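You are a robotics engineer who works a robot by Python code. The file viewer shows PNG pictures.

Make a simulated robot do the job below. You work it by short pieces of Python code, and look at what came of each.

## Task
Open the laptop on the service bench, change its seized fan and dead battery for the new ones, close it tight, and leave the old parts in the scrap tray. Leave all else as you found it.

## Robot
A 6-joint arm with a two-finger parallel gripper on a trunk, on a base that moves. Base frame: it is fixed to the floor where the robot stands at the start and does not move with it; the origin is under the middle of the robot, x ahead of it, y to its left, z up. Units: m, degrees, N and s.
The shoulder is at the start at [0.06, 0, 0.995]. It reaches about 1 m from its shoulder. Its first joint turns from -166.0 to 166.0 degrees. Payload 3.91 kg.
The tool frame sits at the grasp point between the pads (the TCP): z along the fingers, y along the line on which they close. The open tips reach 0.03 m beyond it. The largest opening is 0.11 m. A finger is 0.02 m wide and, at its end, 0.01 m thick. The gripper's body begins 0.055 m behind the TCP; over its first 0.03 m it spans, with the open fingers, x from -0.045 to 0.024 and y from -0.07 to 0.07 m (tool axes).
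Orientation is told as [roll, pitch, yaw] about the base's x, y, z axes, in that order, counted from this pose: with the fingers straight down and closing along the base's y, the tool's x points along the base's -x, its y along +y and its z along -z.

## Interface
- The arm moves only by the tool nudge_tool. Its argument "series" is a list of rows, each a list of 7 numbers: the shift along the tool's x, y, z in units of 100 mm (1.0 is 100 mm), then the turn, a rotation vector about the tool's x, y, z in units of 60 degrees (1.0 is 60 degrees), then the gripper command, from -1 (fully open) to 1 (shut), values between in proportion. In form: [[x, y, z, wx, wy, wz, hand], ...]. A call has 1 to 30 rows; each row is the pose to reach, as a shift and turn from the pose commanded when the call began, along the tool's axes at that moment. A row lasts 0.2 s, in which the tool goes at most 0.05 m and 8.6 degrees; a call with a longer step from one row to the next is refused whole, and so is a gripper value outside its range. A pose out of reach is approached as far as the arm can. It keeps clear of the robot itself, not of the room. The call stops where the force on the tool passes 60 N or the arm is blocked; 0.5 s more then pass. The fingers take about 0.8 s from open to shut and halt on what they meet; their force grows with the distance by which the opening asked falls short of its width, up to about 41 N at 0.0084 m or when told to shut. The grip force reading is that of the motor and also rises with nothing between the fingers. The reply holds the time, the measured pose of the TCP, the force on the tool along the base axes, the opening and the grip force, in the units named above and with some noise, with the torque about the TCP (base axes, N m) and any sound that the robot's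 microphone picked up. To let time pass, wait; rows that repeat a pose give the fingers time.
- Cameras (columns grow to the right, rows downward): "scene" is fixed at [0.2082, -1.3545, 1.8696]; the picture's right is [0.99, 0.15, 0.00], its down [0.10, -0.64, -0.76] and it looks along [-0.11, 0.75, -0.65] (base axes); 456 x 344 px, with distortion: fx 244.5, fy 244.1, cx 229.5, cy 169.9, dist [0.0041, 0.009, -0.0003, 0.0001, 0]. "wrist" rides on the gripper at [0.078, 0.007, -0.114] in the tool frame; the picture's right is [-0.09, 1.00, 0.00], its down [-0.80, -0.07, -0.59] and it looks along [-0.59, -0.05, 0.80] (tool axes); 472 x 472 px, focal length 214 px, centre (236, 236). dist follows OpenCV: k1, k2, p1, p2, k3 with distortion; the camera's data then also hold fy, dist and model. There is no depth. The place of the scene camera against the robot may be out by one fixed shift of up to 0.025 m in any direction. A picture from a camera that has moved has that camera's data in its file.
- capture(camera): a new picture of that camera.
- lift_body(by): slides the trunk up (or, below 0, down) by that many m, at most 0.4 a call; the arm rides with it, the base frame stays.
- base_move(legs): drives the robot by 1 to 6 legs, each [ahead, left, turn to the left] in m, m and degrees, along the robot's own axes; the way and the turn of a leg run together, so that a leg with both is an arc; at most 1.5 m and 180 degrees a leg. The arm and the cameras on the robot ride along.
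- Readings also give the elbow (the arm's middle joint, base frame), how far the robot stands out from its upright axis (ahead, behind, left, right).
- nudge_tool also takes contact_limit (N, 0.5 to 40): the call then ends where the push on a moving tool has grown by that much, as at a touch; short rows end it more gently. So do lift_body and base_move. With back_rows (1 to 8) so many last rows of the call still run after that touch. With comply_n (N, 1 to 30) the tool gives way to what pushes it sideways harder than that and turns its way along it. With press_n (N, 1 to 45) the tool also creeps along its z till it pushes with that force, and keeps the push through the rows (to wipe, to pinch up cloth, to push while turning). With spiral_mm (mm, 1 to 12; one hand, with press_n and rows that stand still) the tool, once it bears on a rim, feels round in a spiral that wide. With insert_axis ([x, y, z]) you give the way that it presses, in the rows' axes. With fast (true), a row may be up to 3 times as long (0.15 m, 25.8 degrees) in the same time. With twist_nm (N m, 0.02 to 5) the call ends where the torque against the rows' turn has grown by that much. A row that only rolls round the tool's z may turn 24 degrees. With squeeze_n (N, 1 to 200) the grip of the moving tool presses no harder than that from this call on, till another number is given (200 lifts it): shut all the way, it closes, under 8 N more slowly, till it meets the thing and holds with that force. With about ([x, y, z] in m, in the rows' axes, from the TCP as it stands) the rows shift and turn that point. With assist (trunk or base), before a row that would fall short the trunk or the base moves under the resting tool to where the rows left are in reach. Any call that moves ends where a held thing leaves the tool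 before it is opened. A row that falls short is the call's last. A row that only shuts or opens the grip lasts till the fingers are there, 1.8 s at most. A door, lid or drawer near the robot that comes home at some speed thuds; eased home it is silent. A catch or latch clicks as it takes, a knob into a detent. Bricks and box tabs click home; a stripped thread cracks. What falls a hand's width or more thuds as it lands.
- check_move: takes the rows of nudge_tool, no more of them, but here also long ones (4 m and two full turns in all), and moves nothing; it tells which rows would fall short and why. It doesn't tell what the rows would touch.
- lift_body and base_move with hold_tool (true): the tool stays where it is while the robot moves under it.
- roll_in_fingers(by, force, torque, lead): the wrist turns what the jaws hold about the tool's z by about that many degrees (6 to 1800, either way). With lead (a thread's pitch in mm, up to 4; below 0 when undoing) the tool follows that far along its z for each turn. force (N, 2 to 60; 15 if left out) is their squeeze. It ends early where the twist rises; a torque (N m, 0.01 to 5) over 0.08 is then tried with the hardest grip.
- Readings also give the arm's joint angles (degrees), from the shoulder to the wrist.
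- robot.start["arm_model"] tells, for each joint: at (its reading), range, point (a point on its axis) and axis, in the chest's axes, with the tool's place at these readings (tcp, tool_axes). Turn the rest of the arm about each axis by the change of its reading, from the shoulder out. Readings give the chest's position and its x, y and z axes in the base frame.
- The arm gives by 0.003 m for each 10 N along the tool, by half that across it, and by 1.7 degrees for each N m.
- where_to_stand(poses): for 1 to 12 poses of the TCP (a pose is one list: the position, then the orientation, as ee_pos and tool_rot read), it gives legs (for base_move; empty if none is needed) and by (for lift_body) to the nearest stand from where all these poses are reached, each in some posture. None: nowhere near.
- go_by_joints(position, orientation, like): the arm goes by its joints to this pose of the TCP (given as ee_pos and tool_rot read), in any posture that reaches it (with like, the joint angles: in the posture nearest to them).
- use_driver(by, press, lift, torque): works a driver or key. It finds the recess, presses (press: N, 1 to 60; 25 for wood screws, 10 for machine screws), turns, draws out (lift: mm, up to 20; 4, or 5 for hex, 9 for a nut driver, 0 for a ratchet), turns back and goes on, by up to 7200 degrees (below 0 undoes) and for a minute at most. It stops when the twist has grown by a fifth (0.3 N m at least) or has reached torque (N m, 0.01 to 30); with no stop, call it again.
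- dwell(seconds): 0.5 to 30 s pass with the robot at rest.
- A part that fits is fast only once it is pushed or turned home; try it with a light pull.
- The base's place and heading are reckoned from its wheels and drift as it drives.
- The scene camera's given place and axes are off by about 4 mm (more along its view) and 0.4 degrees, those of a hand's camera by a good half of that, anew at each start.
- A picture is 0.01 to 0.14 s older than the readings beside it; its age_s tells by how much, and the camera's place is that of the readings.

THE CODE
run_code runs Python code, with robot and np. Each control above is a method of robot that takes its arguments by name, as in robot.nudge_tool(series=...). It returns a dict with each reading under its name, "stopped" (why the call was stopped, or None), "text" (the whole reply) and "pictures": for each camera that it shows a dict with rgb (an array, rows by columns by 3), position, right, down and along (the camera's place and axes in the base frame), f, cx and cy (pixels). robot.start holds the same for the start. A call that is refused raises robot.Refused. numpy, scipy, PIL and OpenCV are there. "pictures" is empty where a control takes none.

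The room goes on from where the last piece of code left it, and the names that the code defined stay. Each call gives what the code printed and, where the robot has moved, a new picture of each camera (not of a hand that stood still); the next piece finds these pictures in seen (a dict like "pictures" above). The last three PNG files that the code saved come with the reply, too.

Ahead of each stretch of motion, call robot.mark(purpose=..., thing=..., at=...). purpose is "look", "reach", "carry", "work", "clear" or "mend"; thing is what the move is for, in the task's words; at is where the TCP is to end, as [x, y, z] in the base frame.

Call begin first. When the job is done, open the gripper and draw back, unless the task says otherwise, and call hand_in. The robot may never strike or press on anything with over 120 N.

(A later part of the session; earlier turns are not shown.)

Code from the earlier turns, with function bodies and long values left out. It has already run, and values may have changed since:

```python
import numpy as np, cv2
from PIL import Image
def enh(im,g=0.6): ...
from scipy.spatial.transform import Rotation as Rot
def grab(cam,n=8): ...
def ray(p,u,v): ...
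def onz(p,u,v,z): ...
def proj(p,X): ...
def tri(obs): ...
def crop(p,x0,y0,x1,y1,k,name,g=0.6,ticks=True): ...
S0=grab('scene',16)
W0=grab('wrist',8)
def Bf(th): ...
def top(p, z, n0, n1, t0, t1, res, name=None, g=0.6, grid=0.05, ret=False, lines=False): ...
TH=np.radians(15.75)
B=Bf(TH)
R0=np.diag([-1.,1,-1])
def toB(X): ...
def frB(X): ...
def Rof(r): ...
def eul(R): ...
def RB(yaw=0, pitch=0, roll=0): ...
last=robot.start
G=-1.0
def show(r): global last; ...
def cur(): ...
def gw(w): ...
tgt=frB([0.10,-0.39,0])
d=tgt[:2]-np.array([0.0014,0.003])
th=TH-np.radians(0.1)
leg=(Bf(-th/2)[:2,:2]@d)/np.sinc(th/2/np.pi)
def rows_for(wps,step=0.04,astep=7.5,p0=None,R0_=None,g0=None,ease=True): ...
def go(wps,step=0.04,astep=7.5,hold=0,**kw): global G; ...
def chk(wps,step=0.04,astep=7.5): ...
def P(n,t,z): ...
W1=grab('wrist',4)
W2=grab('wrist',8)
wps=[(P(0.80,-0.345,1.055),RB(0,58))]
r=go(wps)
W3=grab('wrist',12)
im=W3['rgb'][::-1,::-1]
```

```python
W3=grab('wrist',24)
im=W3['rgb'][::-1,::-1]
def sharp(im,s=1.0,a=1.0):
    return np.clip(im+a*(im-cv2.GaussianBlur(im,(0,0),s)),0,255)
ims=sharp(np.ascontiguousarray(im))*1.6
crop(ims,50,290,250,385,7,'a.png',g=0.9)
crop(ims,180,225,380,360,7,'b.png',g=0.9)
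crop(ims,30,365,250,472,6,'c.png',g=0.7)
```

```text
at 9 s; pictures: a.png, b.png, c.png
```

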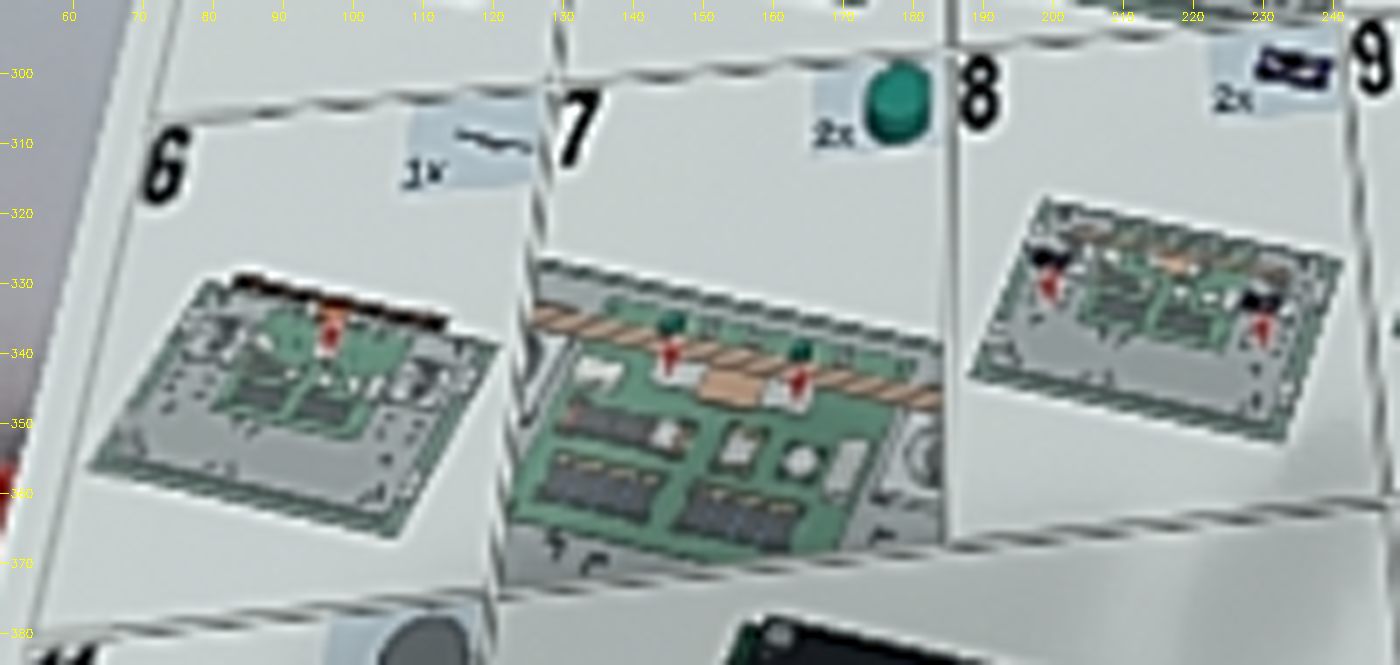

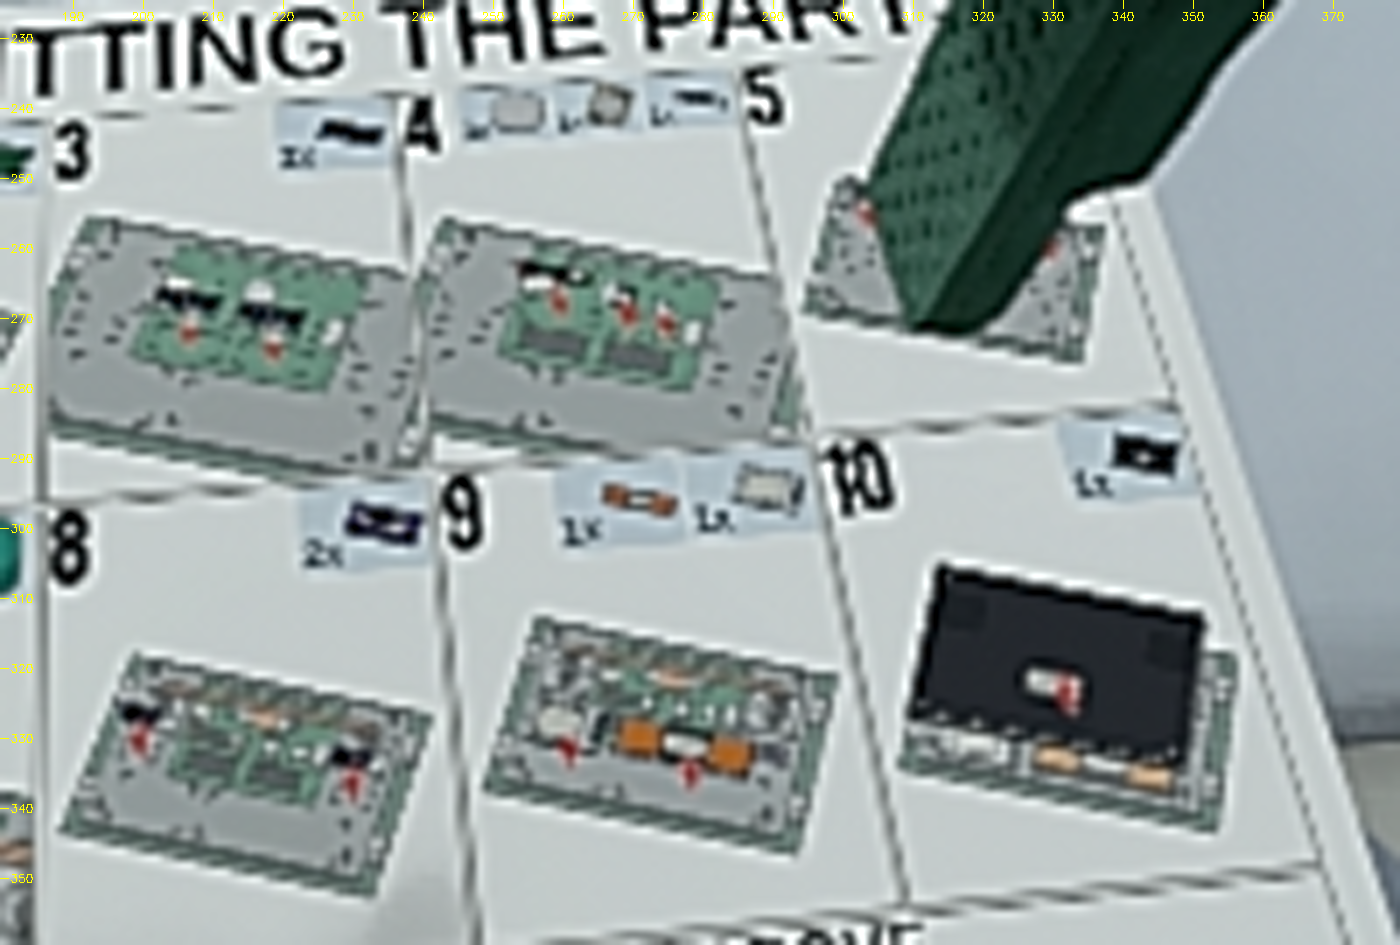

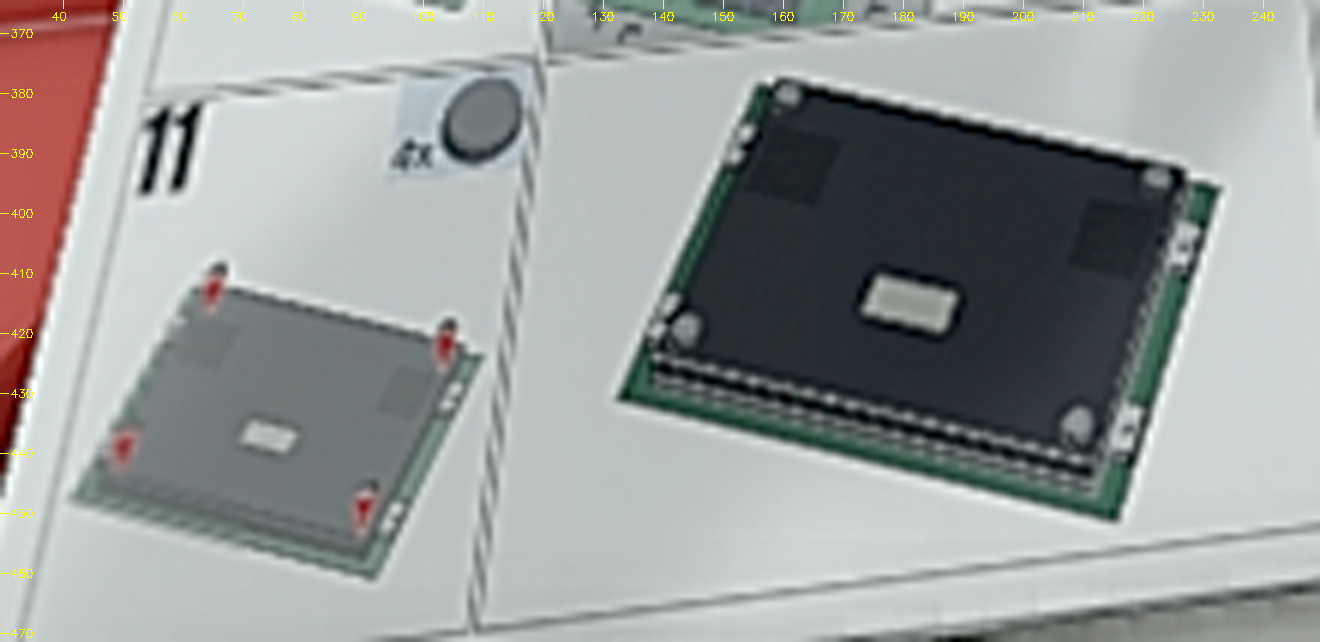

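```python
wps=[(P(0.60,-0.47,0.98),RB(18,30)),(P(0.483,-0.551,0.89),RB(30,22))]
chk(wps)
robot.mark(purpose='reach',thing='front right foot of the laptop cover',at=list(wps[-1][0]))
r=go(wps)
W4=grab('wrist',12)
print(toB(W4['position']))
crop(W4['rgb'][::-1,::-1]*1.3,0,190,472,472,3,'a.png',g=0.6)
crop(W4['rgb'][::-1,::-1]*1.3,150,220,330,350,7,'b.png',g=0.6)
```

```text
11 every row is in reach
t 11.4 B [ 0.4816 -0.5508  0.8878] rotB [ -0.1 -22.3  29.9] F [-0.4  0.  -0.9] T [-0.01 -0.01 -0.01] w 0.1099 gf 0.0 stop None
    ["joints allow a turn about the tool's z of: [250.0, -80.0]"]
[ 0.37916568 -0.60223154  0.9622    ]
at 11 s; pictures: scene, wrist, a.png, b.png
```

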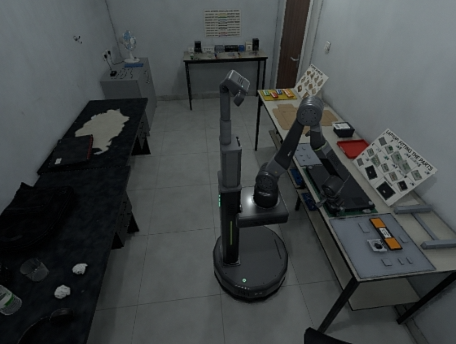

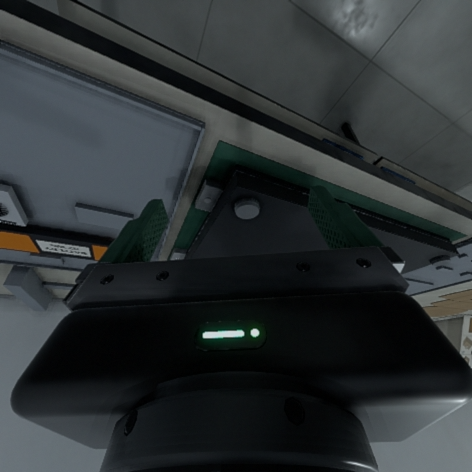

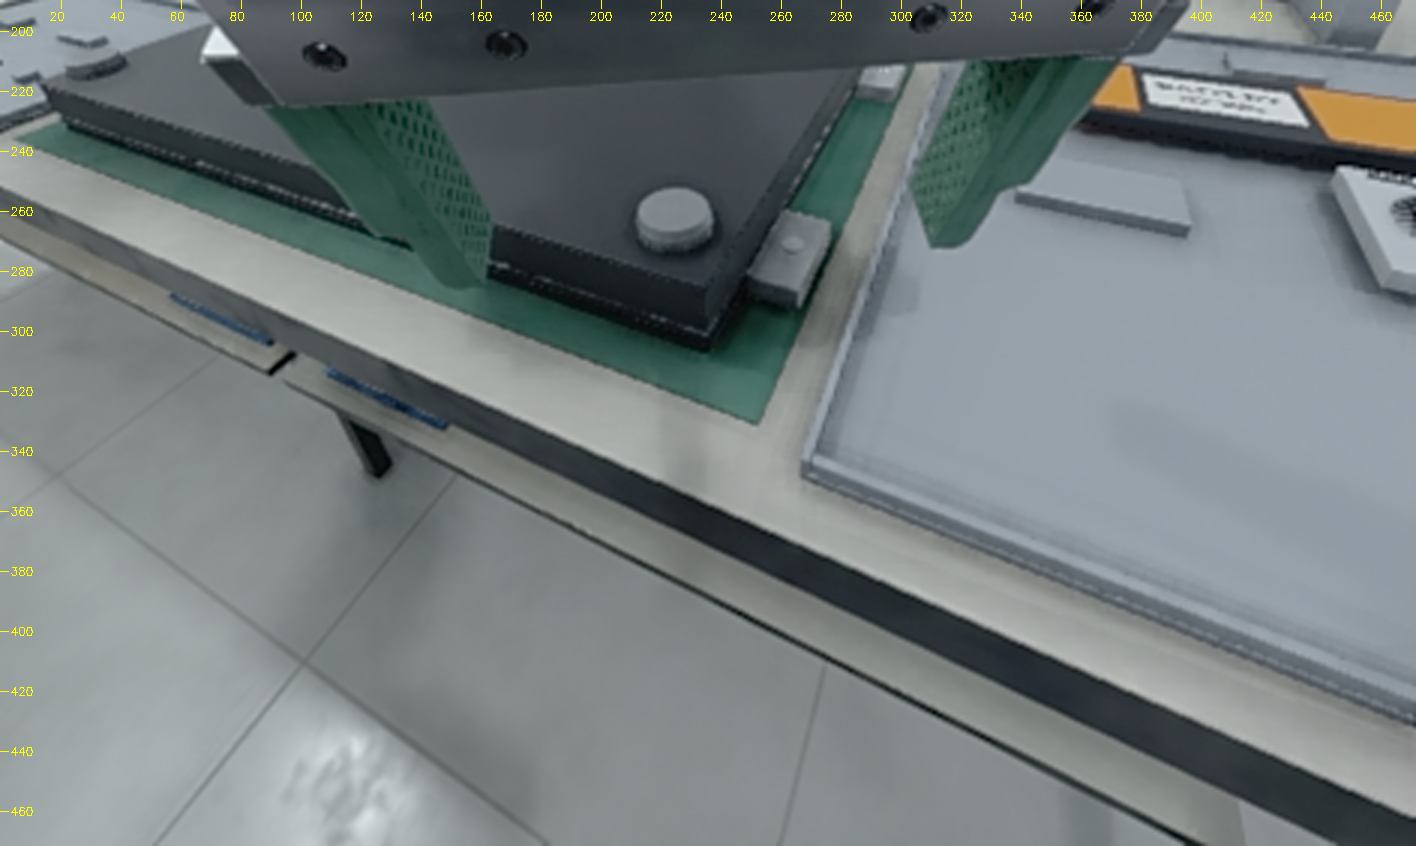

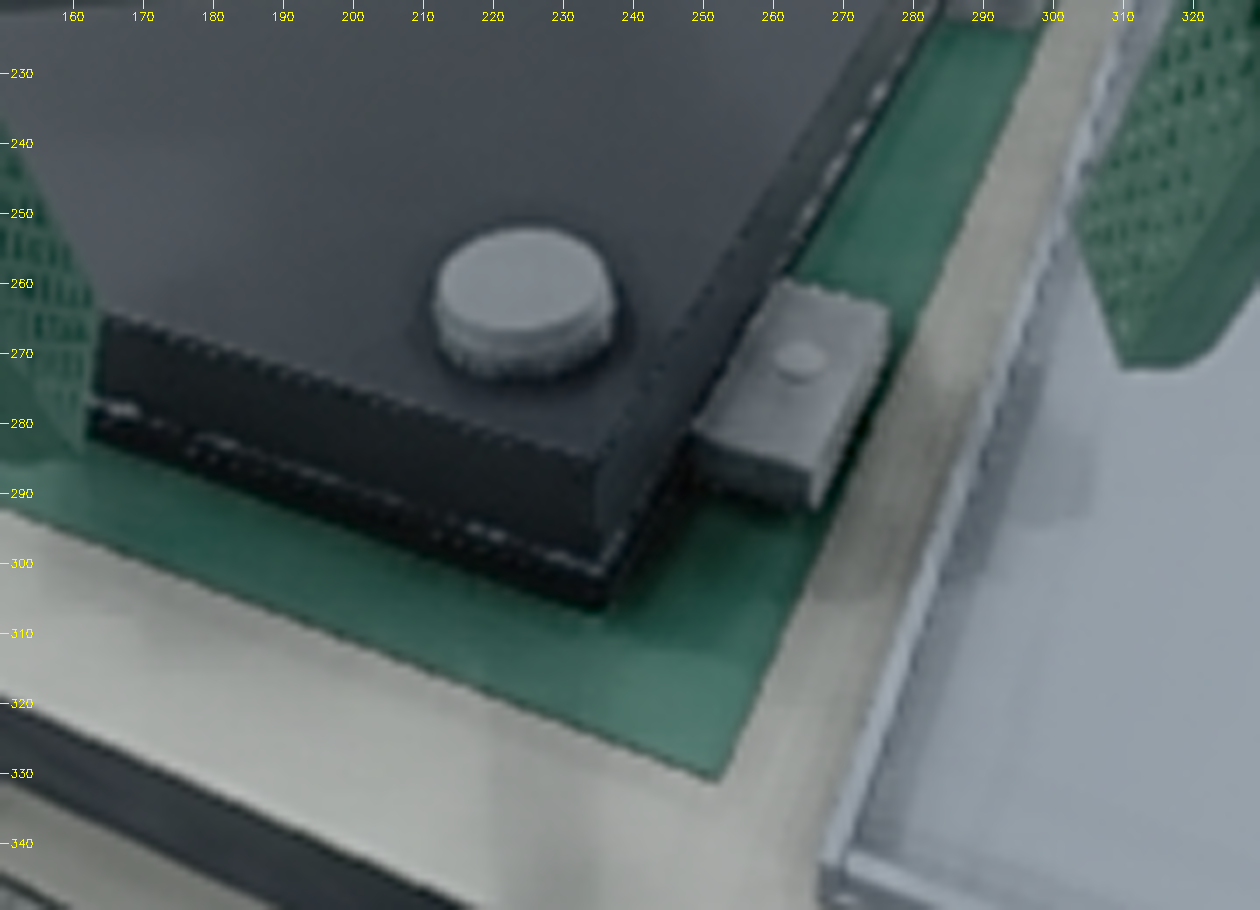

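```python
crop(W4['rgb']*1.3,190,130,290,240,11,'a.png',g=0.6)
crop(W2['rgb']*1.3,30,0,130,110,11,'b.png',g=0.6)
crop(W1['rgb']*1.5,0,220,140,380,8,'c.png',g=0.6)
```

```text
at 11 s; pictures: a.png, b.png, c.png
```

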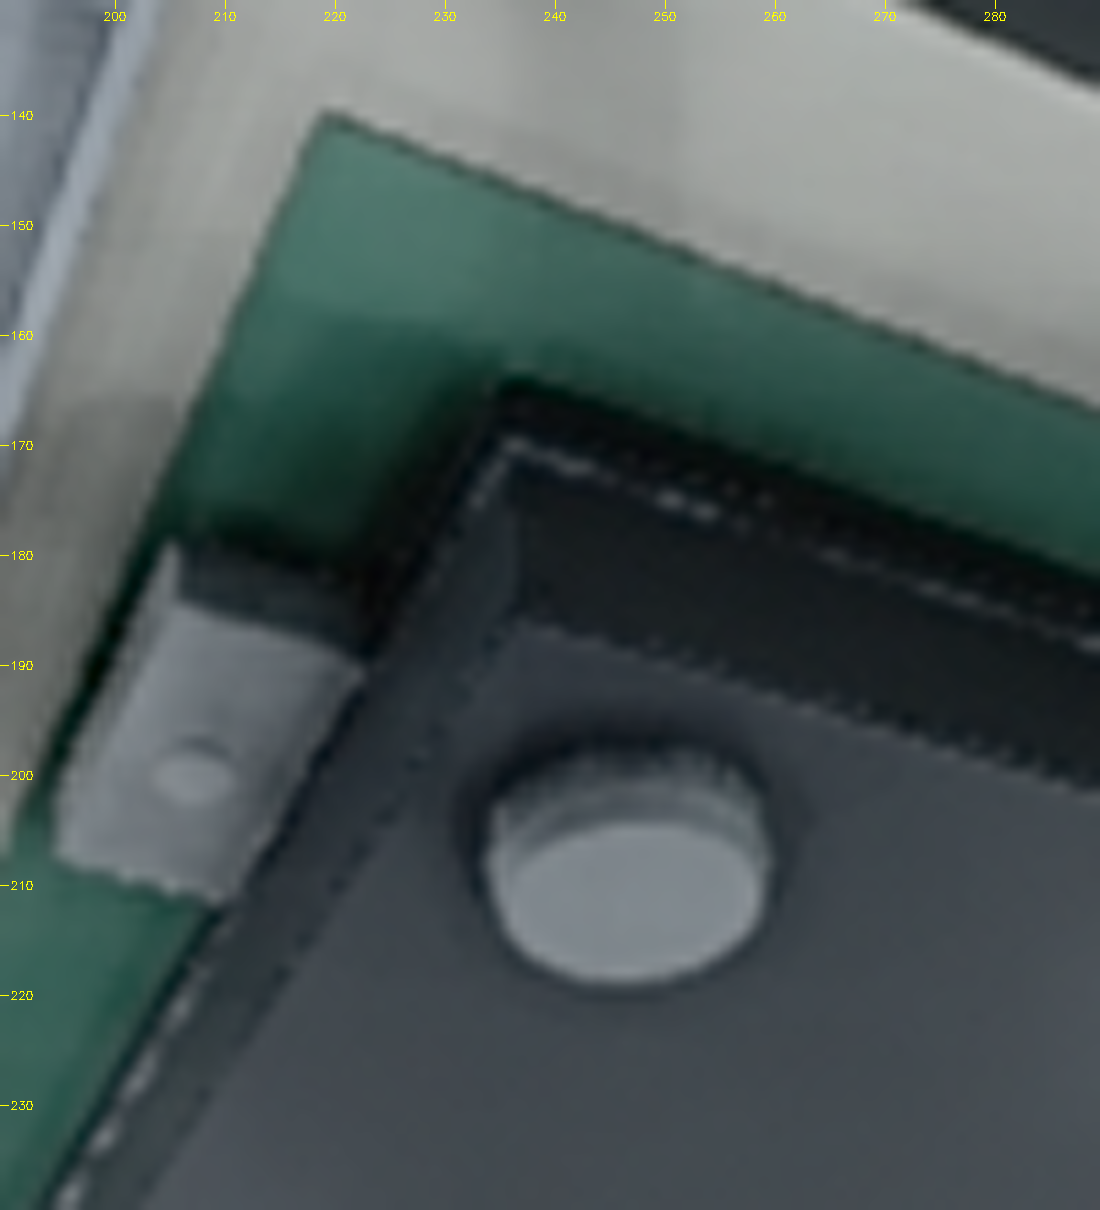

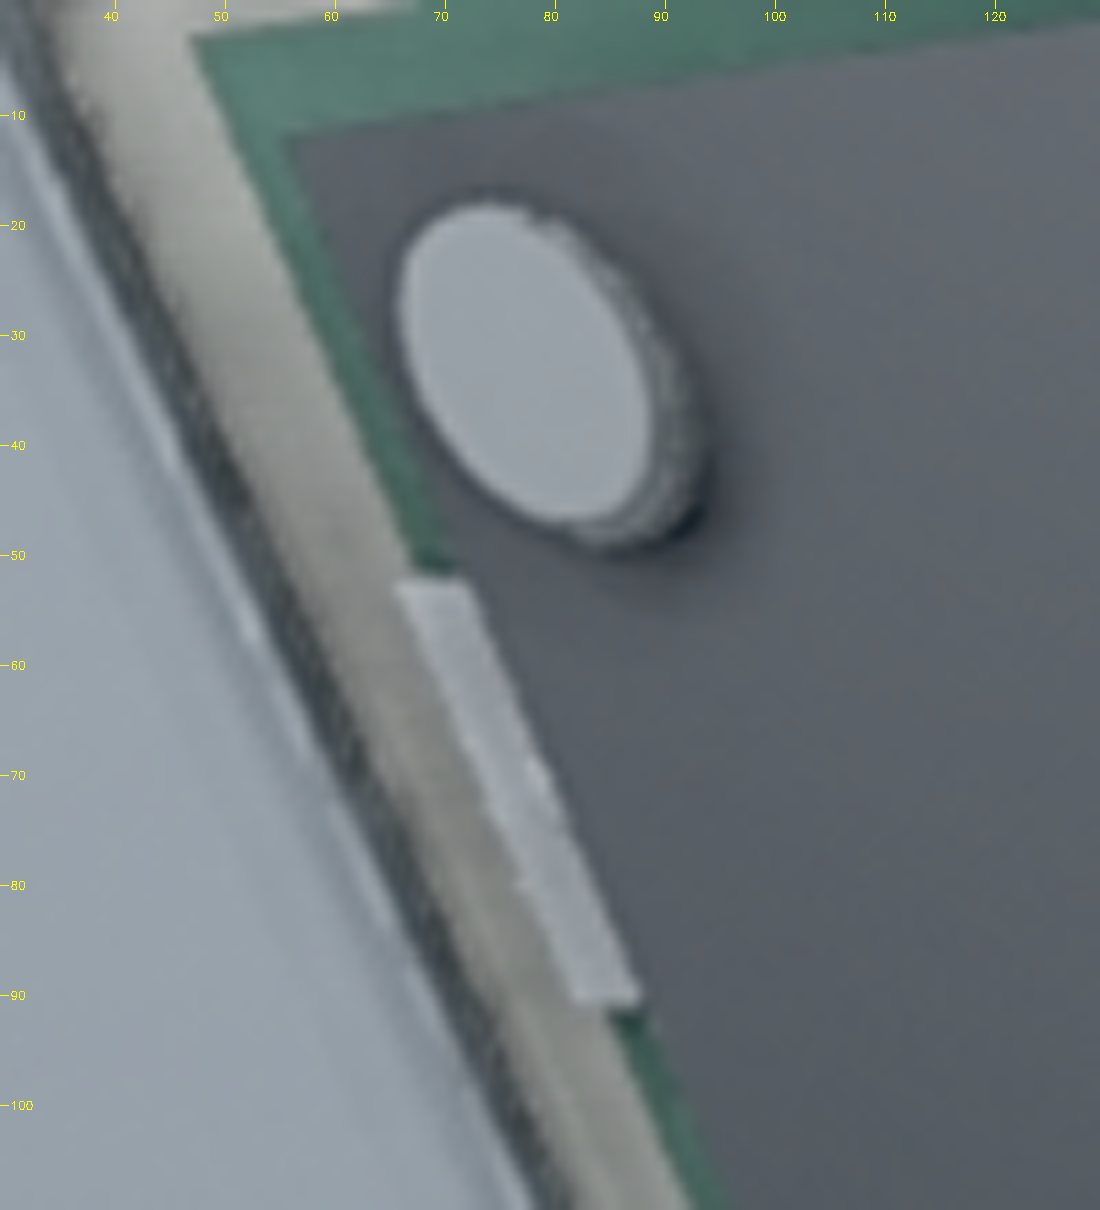

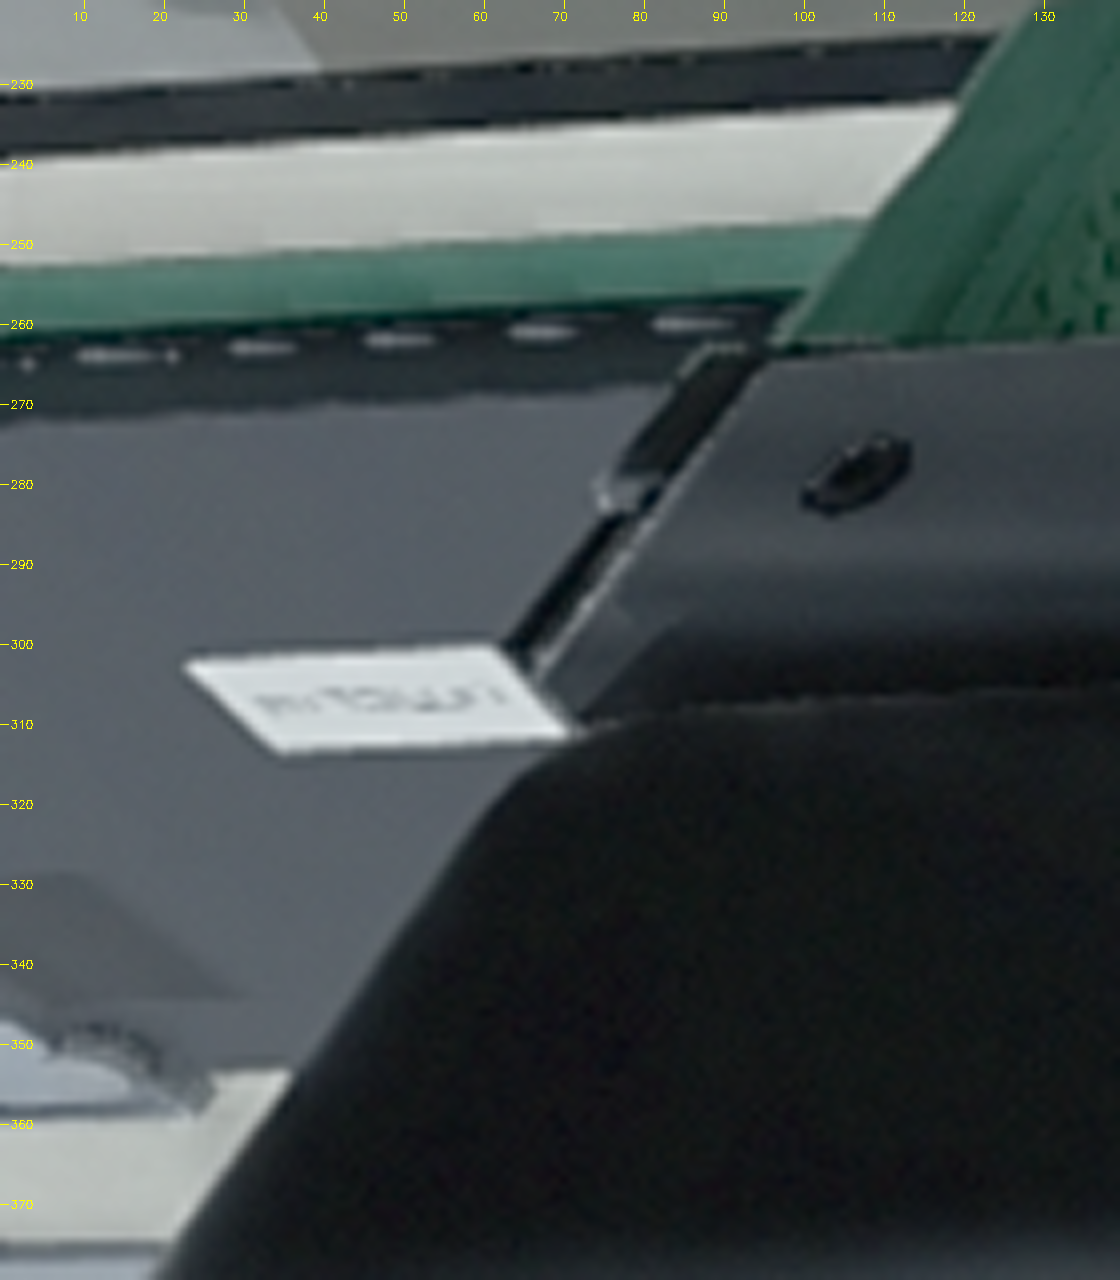

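```python
def T(*obs):
    X,e=tri([(p,u+.5,v+.5) for p,u,v in obs]); print(np.round(toB(X),4),[list(x) for x in e]); return toB(X)
def Z(p,u,v,z): return toB(onz(p,u+.5,v+.5,z))
T((W2,77.3,32.5),(W4,246.8,211.6))
T((W2,55.3,11.8),(W4,236.6,185.7))
T((W2,46.8,3),(W4,218.8,139.5))
T((W2,65.5,52.3),(W4,205.3,184.5))
T((W2,82,90.7),(W4,194.2,207.3))
T((W2,210.7,79.2),(W1,22.5,302.2))
T((W2,214.5,109.8),(W1,34.5,313.8))
T((W2,268.5,72),(W1,61.5,300))
def vert(p,u,v,n,t):
    o=toB(p['position']);d=toB(ray(p,u+.5,v+.5)); s=((np.array([n,t])-o[:2])@d[:2])/(d[:2]@d[:2]); return o+s*d
for v in (185.7,171,169.5,163.5): print(vert(W4,236,v,0.4965,-0.5425))
```

```text
[ 0.5182 -0.5202  0.8388] [[np.float64(-0.1), np.float64(0.2)], [np.float64(0.2), np.float64(-0.1)]]
[ 0.4992 -0.5397  0.8302] [[np.float64(-0.1), np.float64(0.2)], [np.float64(0.2), np.float64(-0.1)]]
[ 0.4845 -0.5626  0.7996] [[np.float64(0.1), np.float64(-0.2)], [np.float64(-0.3), np.float64(0.1)]]
[ 0.5287 -0.5591  0.8099] [[np.float64(0.1), np.float64(-0.0)], [np.float64(-0.1), np.float64(0.0)]]
[ 0.5678 -0.5592  0.8094] [[np.float64(0.1), np.float64(-0.0)], [np.float64(-0.1), np.float64(0.0)]]
[ 0.571  -0.3844  0.8273] [[np.float64(0.2), np.float64(0.3)], [np.float64(-0.2), np.float64(-0.1)]]
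[ 0.6043 -0.3839  0.8283] [[np.float64(0.7), np.float64(0.8)], [np.float64(-0.7), np.float64(-0.3)]]
[ 0.5705 -0.3133  0.8259] [[np.float64(0.5), np.float64(0.6)], [np.float64(-0.5), np.float64(-0.2)]]
[ 0.49623329 -0.54198178  0.83386023]
[ 0.49596037 -0.54146286  0.81629705]
[ 0.49593068 -0.54140708  0.81440458]
[ 0.49580821 -0.54117833  0.80663449]
at 11 s; pictures: none, as the robot has not moved
```

```python
wps=[(P(0.518,-0.520,0.882),RB(30,0),gw(0.042))]
robot.mark(purpose='reach',thing='front right foot of the laptop cover',at=list(P(0.518,-0.520,0.861)))
r=go(wps,hold=1)
W5=grab('wrist',8)
print(toB(W5['position']))
crop(W5['rgb']*1.3,150,120,330,280,7,'a.png',g=0.6)
top(W5,0.8385,0.47,0.57,-0.58,-0.46,0.0001,'b.png',grid=0.01)
```

```text
t 12.6 B [ 0.5181 -0.5207  0.8817] rotB [-0.1  0.  30. ] F [ 0.  -0.2  0.3] T [-0.02  0.02  0.  ] w 0.0416 gf 0.1 stop None
    ["joints allow a turn about the tool's z of: [210.0, -130.0]"]
[ 0.44776515 -0.55425079  0.9948    ]
at 13 s; pictures: scene, wrist, a.png, b.png
```

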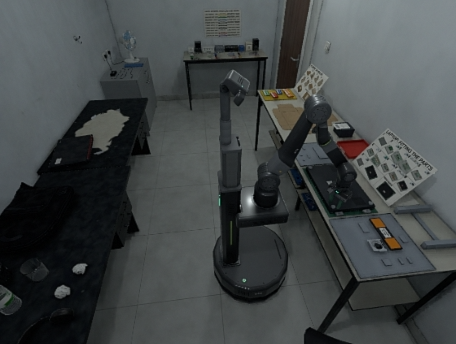

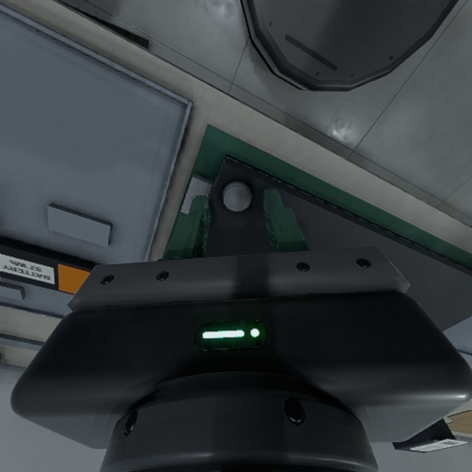

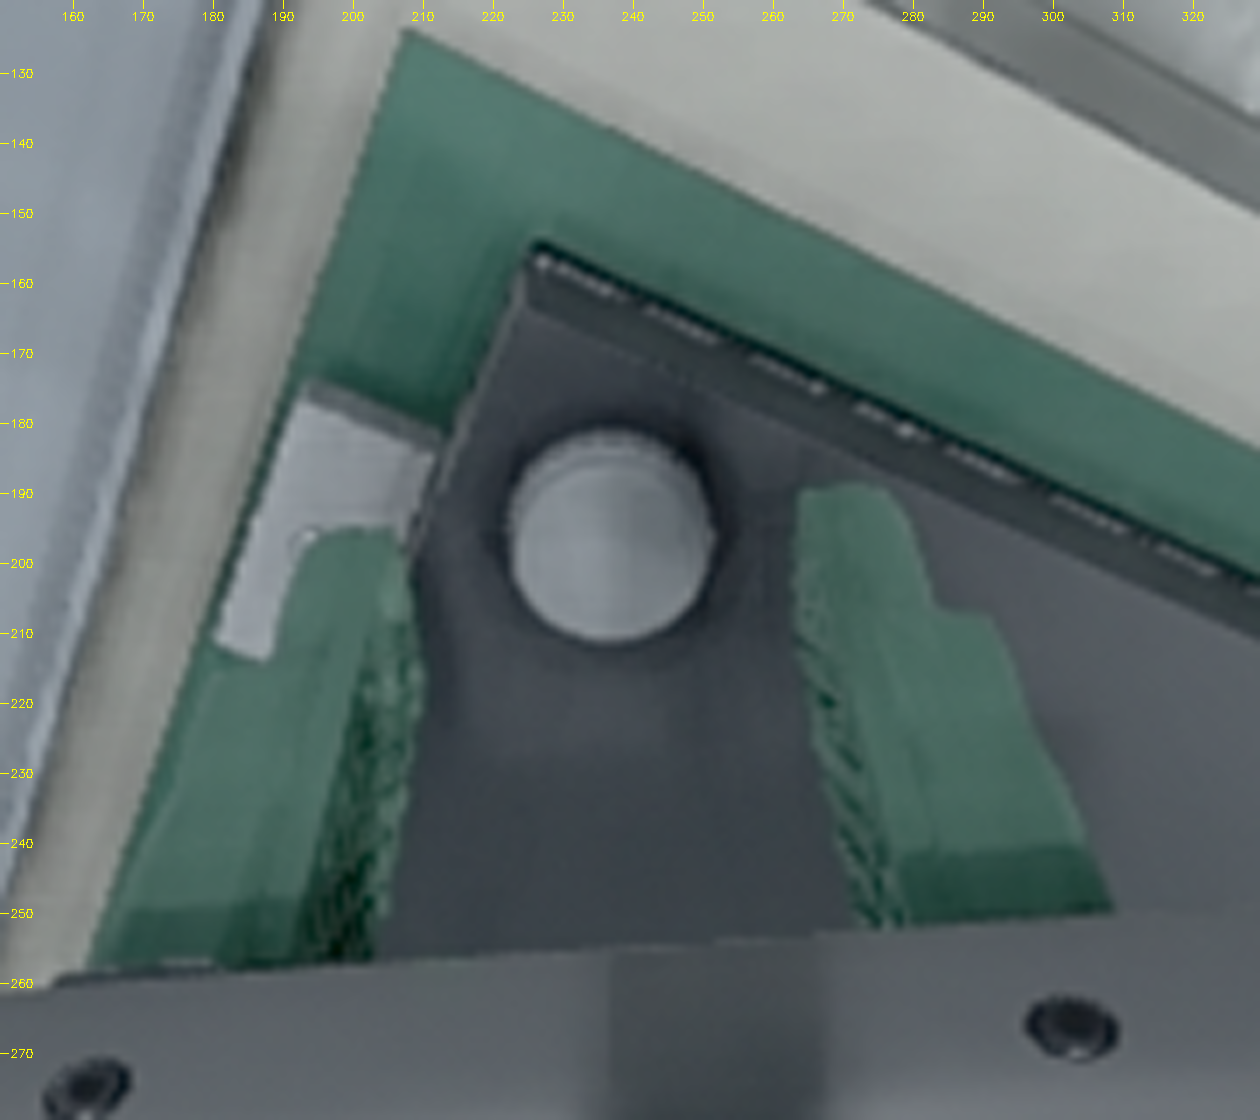

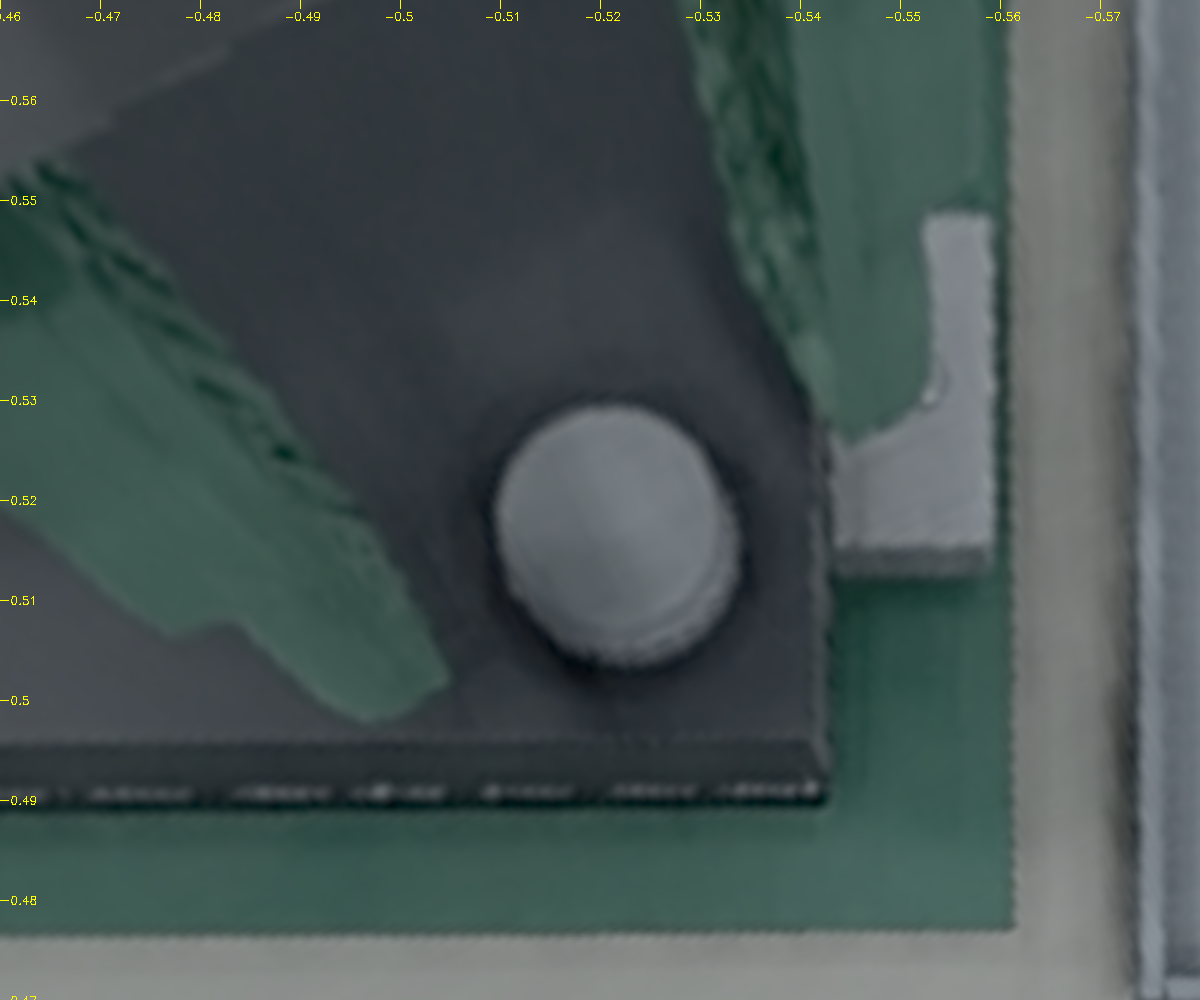

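```python
def camtool(p,r):
    R=Rof(r['tool_rot']); o=np.array(r['ee_pos'])
    q=dict(p); q['position']=R.T@(p['position']-o)
    for k in('right','down','along'): q[k]=R.T@p[k]
    return q
C=camtool(W5,last); print({k:np.round(C[k],4) for k in('position','right','down','along')})
def onplane(p,u,v,ax,val):
    d=ray(p,u+.5,v+.5);o=p['position'];return o+d*(val-o[ax])/d[ax]
for u,v in [(205.7,195),(263.7,189.6),(210.3,216),(263.2,211),(161,199),(310,186.5)]:
    print(u,v,np.round(onplane(C,u,v,2,0.03),4))
crop(W4['rgb']*1.3,130,170,190,240,14,'a.png',g=0.6)
crop(W4['rgb']*1.3,290,170,350,240,14,'b.png',g=0.6)
print(Z(W5,236.7,198.3,0.8385))
T((W2,77.3,32.5),(W4,246.8,211.6),(W5,236.7,198.3))
T((W2,46.8,3),(W4,218.8,139.5),(W5,207.2,123.5))
T((W2,55.3,11.8),(W4,236.6,185.7),(W5,225,163.3))
```

```text
{'position': array([ 0.0777,  0.006 , -0.1131]), 'right': array([-0.0877,  0.9961, -0.0012]), 'down': array([-0.8026, -0.0713, -0.5924]), 'along': array([-0.5901, -0.051 ,  0.8057])}
205.7 195 [ 0.0113 -0.0215  0.03  ]
263.7 189.6 [0.0118 0.0206 0.03  ]
210.3 216 [-0.0066 -0.021   0.03  ]
263.2 211 [-0.0058  0.0201  0.03  ]
161 199 [ 0.011  -0.0549  0.03  ]
310 186.5 [0.0113 0.0535 0.03  ]
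[ 0.51790297 -0.52055727  0.8385    ]
[ 0.5181 -0.5204  0.8387] [[np.float64(-0.2), np.float64(0.1)], [np.float64(0.2), np.float64(-0.4)], [np.float64(0.1), np.float64(0.3)]]
[ 0.4845 -0.5626  0.7996] [[np.float64(0.1), np.float64(-0.1)], [np.float64(-0.3), np.float64(0.1)], [np.float64(0.1), np.float64(-0.1)]]
[ 0.4991 -0.5396  0.8301] [[np.float64(-0.1), np.float64(-0.0)], [np.float64(0.4), np.float64(-0.2)], [np.float64(-0.4), np.float64(0.3)]]
at 13 s; pictures: a.png, b.png
```

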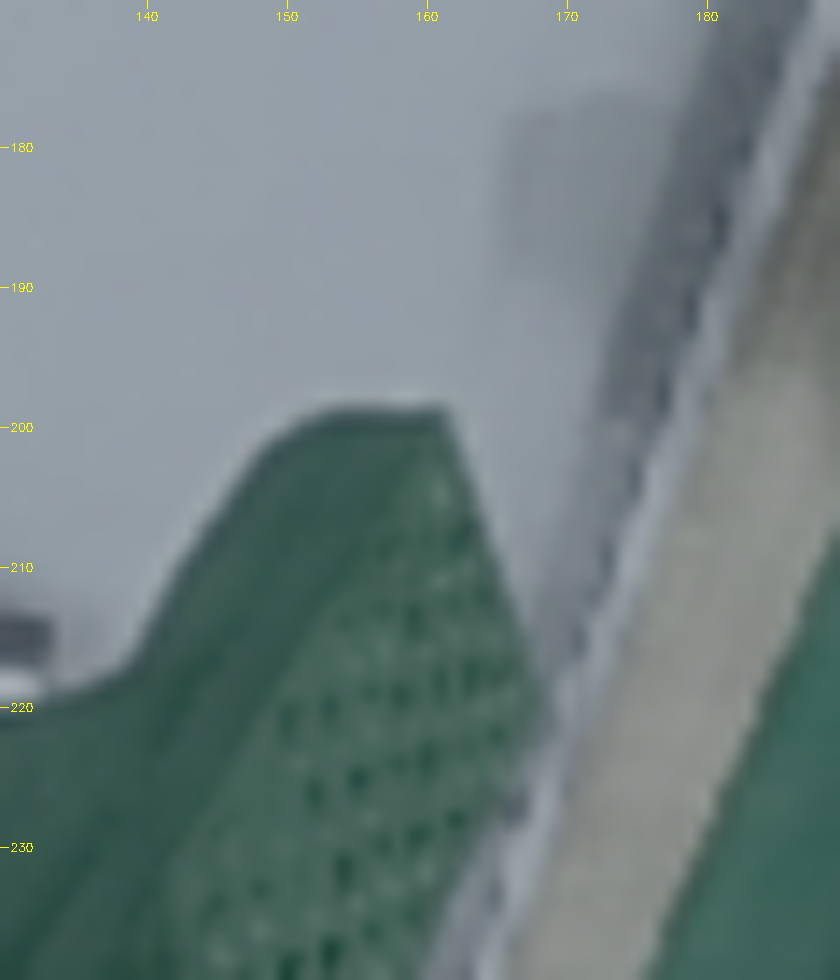

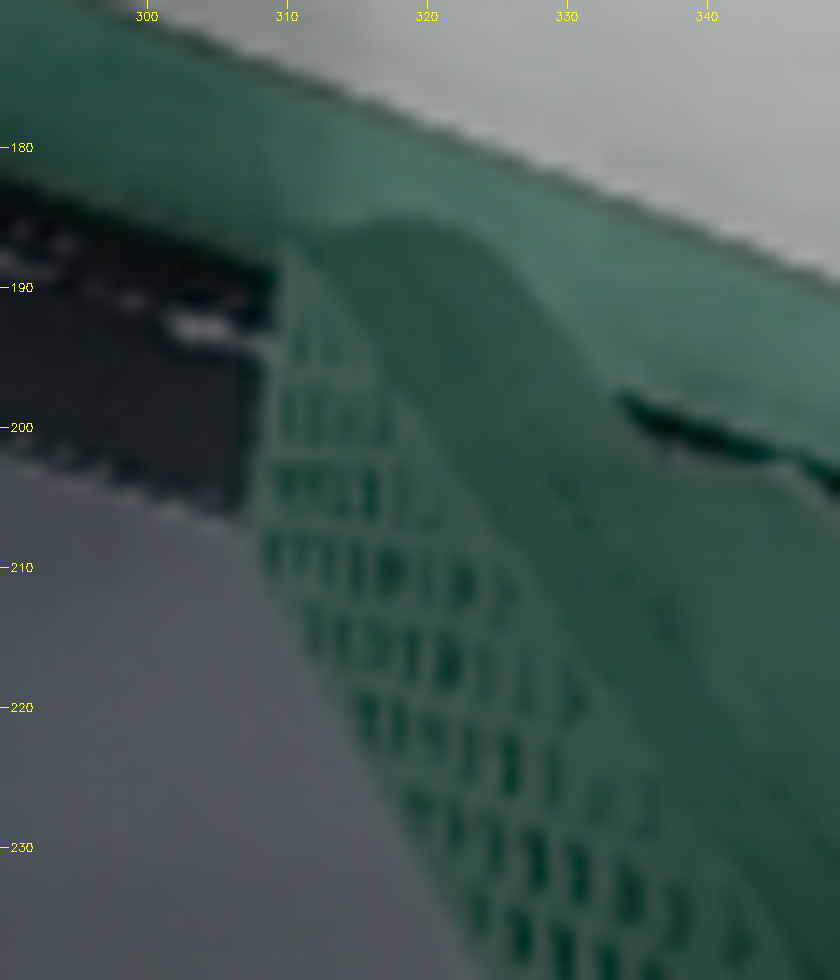

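```python
ps=[robot.capture(camera='wrist') for _ in range(6)]
print(ps[0].keys()); print(ps[0]['text'])
for q in ps:
    p=q['pictures']['wrist']; print(p['position'],p['along'],p['right'])
print(seen['wrist']['position'],last['pictures'].keys(), last['ee_pos'],last['tool_rot'],last['joint angles'],last['chest position'],last['chest axes'])
AM=robot.start['arm_model']
def fk(r):
    q=np.array(r['joint angles'])-np.array(AM['at'])
    p=np.array(AM['tcp']);R=np.array(AM['tool_axes']).T
    for i in range(6,-1,-1):
        ax=np.array(AM['axis'][i])
        if np.linalg.norm(ax)<.5: continue
        Q=Rot.from_rotvec(ax/np.linalg.norm(ax)*np.radians(q[i])).as_matrix(); o=np.array(AM['point'][i])
        p=o+Q@(p-o);R=Q@R
    A=np.array(r['chest axes']).T
    return np.array(r['chest position'])+A@p,A@R
print(fk(last)[0],eul(fk(last)[1]))
```

```text
dict_keys(['stopped', 'text', 'taken', 'pictures'])
taken
[ 0.5814 -0.4119  0.9948] [ 0.449   0.3865 -0.8056] [-6.530e-01  7.573e-01 -5.000e-04]
[ 0.5814 -0.4119  0.9948] [ 0.449   0.3865 -0.8056] [-6.530e-01  7.573e-01 -5.000e-04]
[ 0.5814 -0.4119  0.9948] [ 0.449   0.3865 -0.8056] [-6.530e-01  7.573e-01 -5.000e-04]
[ 0.5814 -0.4119  0.9948] [ 0.449   0.3865 -0.8056] [-6.530e-01  7.573e-01 -5.000e-04]
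[ 0.5814 -0.4119  0.9948] [ 0.449   0.3865 -0.8056] [-6.530e-01  7.573e-01 -5.000e-04]
[ 0.5814 -0.4119  0.9948] [ 0.449   0.3865 -0.8056] [-6.530e-01  7.573e-01 -5.000e-04]
[ 0.5814 -0.4119  0.9948] dict_keys([]) [0.64, -0.3605, 0.8817] [-0.1, 0.0, 45.8] [10.6, 30.0, 0.0, 109.2, -0.2, 40.9, -39.2] [0.208, -0.3537, 0.9955] [[0.9557, 0.2943, -0.0007], [-0.2943, 0.9557, 0.0004], [0.0008, -0.0002, 1.0]]
[ 0.63966177 -0.36035715  0.88245528] [ 0.06507252  0.14700958 45.86346522]
at 13 s; pictures: none, as the robot has not moved
```

```python
data=[(W0,np.array([0.2587,0.4028,0.9511]),Rof([-0.1,-0.1,-0.1])),
(W1,np.array([0.3361,0.1069,0.9508]),Rof([-0.1,0,17.1])),
(W2,frB([0.6502,-0.3576,1.0404]),B@Rof([-0.2,0.1,0])),
(W3,frB([0.7783,-0.3496,1.0538]),B@Rof([0.3,-49.1,-0.2])),
(W4,frB([0.4816,-0.5508,0.8878]),B@Rof([-0.1,-22.3,29.9])),
(W5,np.array([0.64,-0.3605,0.8817]),Rof([-0.1,0,45.8]))]
def Rc(p): return Rot.from_matrix(np.array([p['right'],p['down'],p['along']]).T).as_matrix()
for p,o,R in data:
    print(np.round(R.T@(p['position']-o),4),np.round(Rot.from_matrix(R.T@Rc(p)).as_euler('xyz',degrees=True),2))
print(robot.start['text'])
```

```text
[ 0.0771  0.0065 -0.1116] [-3.646e+01 -5.000e-02  9.487e+01]
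[ 0.0783  0.0075 -0.1121] [-3.644e+01 -6.000e-02  9.511e+01]
[ 0.0781  0.0045 -0.112 ] [-3.646e+01 -6.000e-02  9.505e+01]
[ 0.0796  0.0072 -0.1123] [-3.644e+01 -1.000e-02  9.500e+01]
[ 0.0776  0.0063 -0.1123] [-3.657e+01  4.000e-02  9.500e+01]
[ 0.0777  0.006  -0.1131] [-3.632e+01  7.000e-02  9.503e+01]
time_s: 0.0
ee_pos: [0.2587, 0.4028, 0.9511]
tool_rot: [-0.1, -0.1, -0.1]
contact_force: [-0.1, -0.6, 0.6]
ft_torque: [0.0, -0.01, -0.03]
grip_width: 0.1099
gripper_force: 0.2
joint angles: [-72.0, 29.4, 0.0, 93.4, 0.0, 57.1, 72.0]
elbow: [0.1136, 0.1605, 1.3937]
trunk travel left (down, up): [-0.41, 0.13]
robot x, y, heading: [0.0014, 0.003, 0.1]
stands out: [0.304, 0.28, 0.476, 0.28]
chest position: [0.0009, 0.0012, 0.995]
chest axes: [[1.0, 0.0, 0.0], [0.0, 1.0, -0.0014], [0.0, 0.0014, 1.0]]
at 13 s; pictures: none, as the robot has not moved
```

```python
Mp=np.array([0.078,0.0065,-0.1122]); MR=Rot.from_euler('xyz',[-36.45,0,95.0],degrees=True).as_matrix()
mlog=[]
def pose_of(p):
    R=Rc(p)@MR.T; return np.array(p['position'])-R@Mp,R
POSE=pose_of(W5)
def show(r):
    global last,POSE
    last=r
    p=robot.capture(camera='wrist')['pictures']['wrist']; POSE=pose_of(p)
    R=POSE[1]; mlog.append(R.T@(p['position']-np.array(r['ee_pos'])))
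    print('t',r['time_s'],'B',np.round(toB(POSE[0]),4),'rotB',np.round(eul(B.T@R),1),'F',np.round(toB(r['contact_force']),1),'T',np.round(toB(r['ft_torque']),2),'w',r['grip_width'],'gf',r['gripper_force'],'stop',r['stopped'])
    extra=[l for l in r['text'].split('\n') if not any(l.startswith(k) for k in ('time_s','ee_pos','tool_rot','contact_force','ft_torque','grip_width','gripper_force','joint angles','elbow','trunk travel','robot x','stands out','chest','joints allow'))]
    if extra: print('   ',extra)
    return r
def cur(): return POSE[0].copy(),POSE[1].copy()
_proj=proj
def top(p,z,n0,n1,t0,t1,res,name=None,g=0.6,grid=0.05,ret=False,lines=False,gain=1.0):
    ns=n1-res*np.arange(int(round((n1-n0)/res))); ts=t1-res*np.arange(int(round((t1-t0)/res)))
    T_,N=np.meshgrid(ts,ns)
    X=np.stack([N,T_,np.full_like(N,z)],-1)@B.T
    uv=(proj(p,X)-0.5).astype(np.float32)
    uv[((X-p['position'])@p['along'])<=0.01]=-100
    im=cv2.remap(np.asarray(p['rgb'],np.float32),uv[...,0],uv[...,1],cv2.INTER_CUBIC)*gain
    c=np.ascontiguousarray((255*(np.clip(im,0,255)/255.)**g).astype(np.uint8))
    if grid:
        for t in np.arange(np.ceil(t0/grid)*grid,t1,grid):
            x=int(round((t1-t)/res)); cv2.line(c,(x,0),(x,c.shape[0] if lines else 8),(255,255,0),1); cv2.putText(c,'%g'%round(t,4),(x-16,20),0,.38,(255,255,0),1)
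        for n in np.arange(np.ceil(n0/grid)*grid,n1,grid):
            y=int(round((n1-n)/res)); cv2.line(c,(0,y),(c.shape[1] if lines else 8,y),(255,255,0),1); cv2.putText(c,'%g'%round(n,4),(10,y+4),0,.38,(255,255,0),1)
    if name: Image.fromarray(c).save(name)
    if ret: return c
TIP=np.array([0.0016,-0.0001,0.033])   # fingertip centre as the hand camera measures it
def tipat(n,t,z,R): return P(n,t,z)-R@TIP
R=RB(30,0)
robot.mark(purpose='reach',thing='front right foot of the laptop cover',at=list(tipat(0.5180,-0.5205,0.8312,R)))
r=go([(tipat(0.5180,-0.5205,0.8312,R),R)],step=0.01,contact_limit=4)
p,R=cur()
r=go([(p,R,1.0)],squeeze_n=35)
W6=grab('wrist',4); crop(W6['rgb']*1.3,150,120,330,280,6,'a.png',g=0.6)
```

```text
t 13.8 B [ 0.5201 -0.5194  0.8635] rotB [-0.  -0.1 30.1] F [0.  0.5 0.9] T [0.01 0.03 0.02] w 0.0416 gf 0.1 stop None
t 15.2 B [ 0.5211 -0.5179  0.8634] rotB [ 0.   0.1 30.2] F [ 1.7  2.8 -0.3] T [ 0.   -0.03  0.12] w 0.0222 gf 32.0 stop None
    ['mean force: [0.35, 0.46, 0.04]']
at 15 s; pictures: scene, wrist, a.png
```

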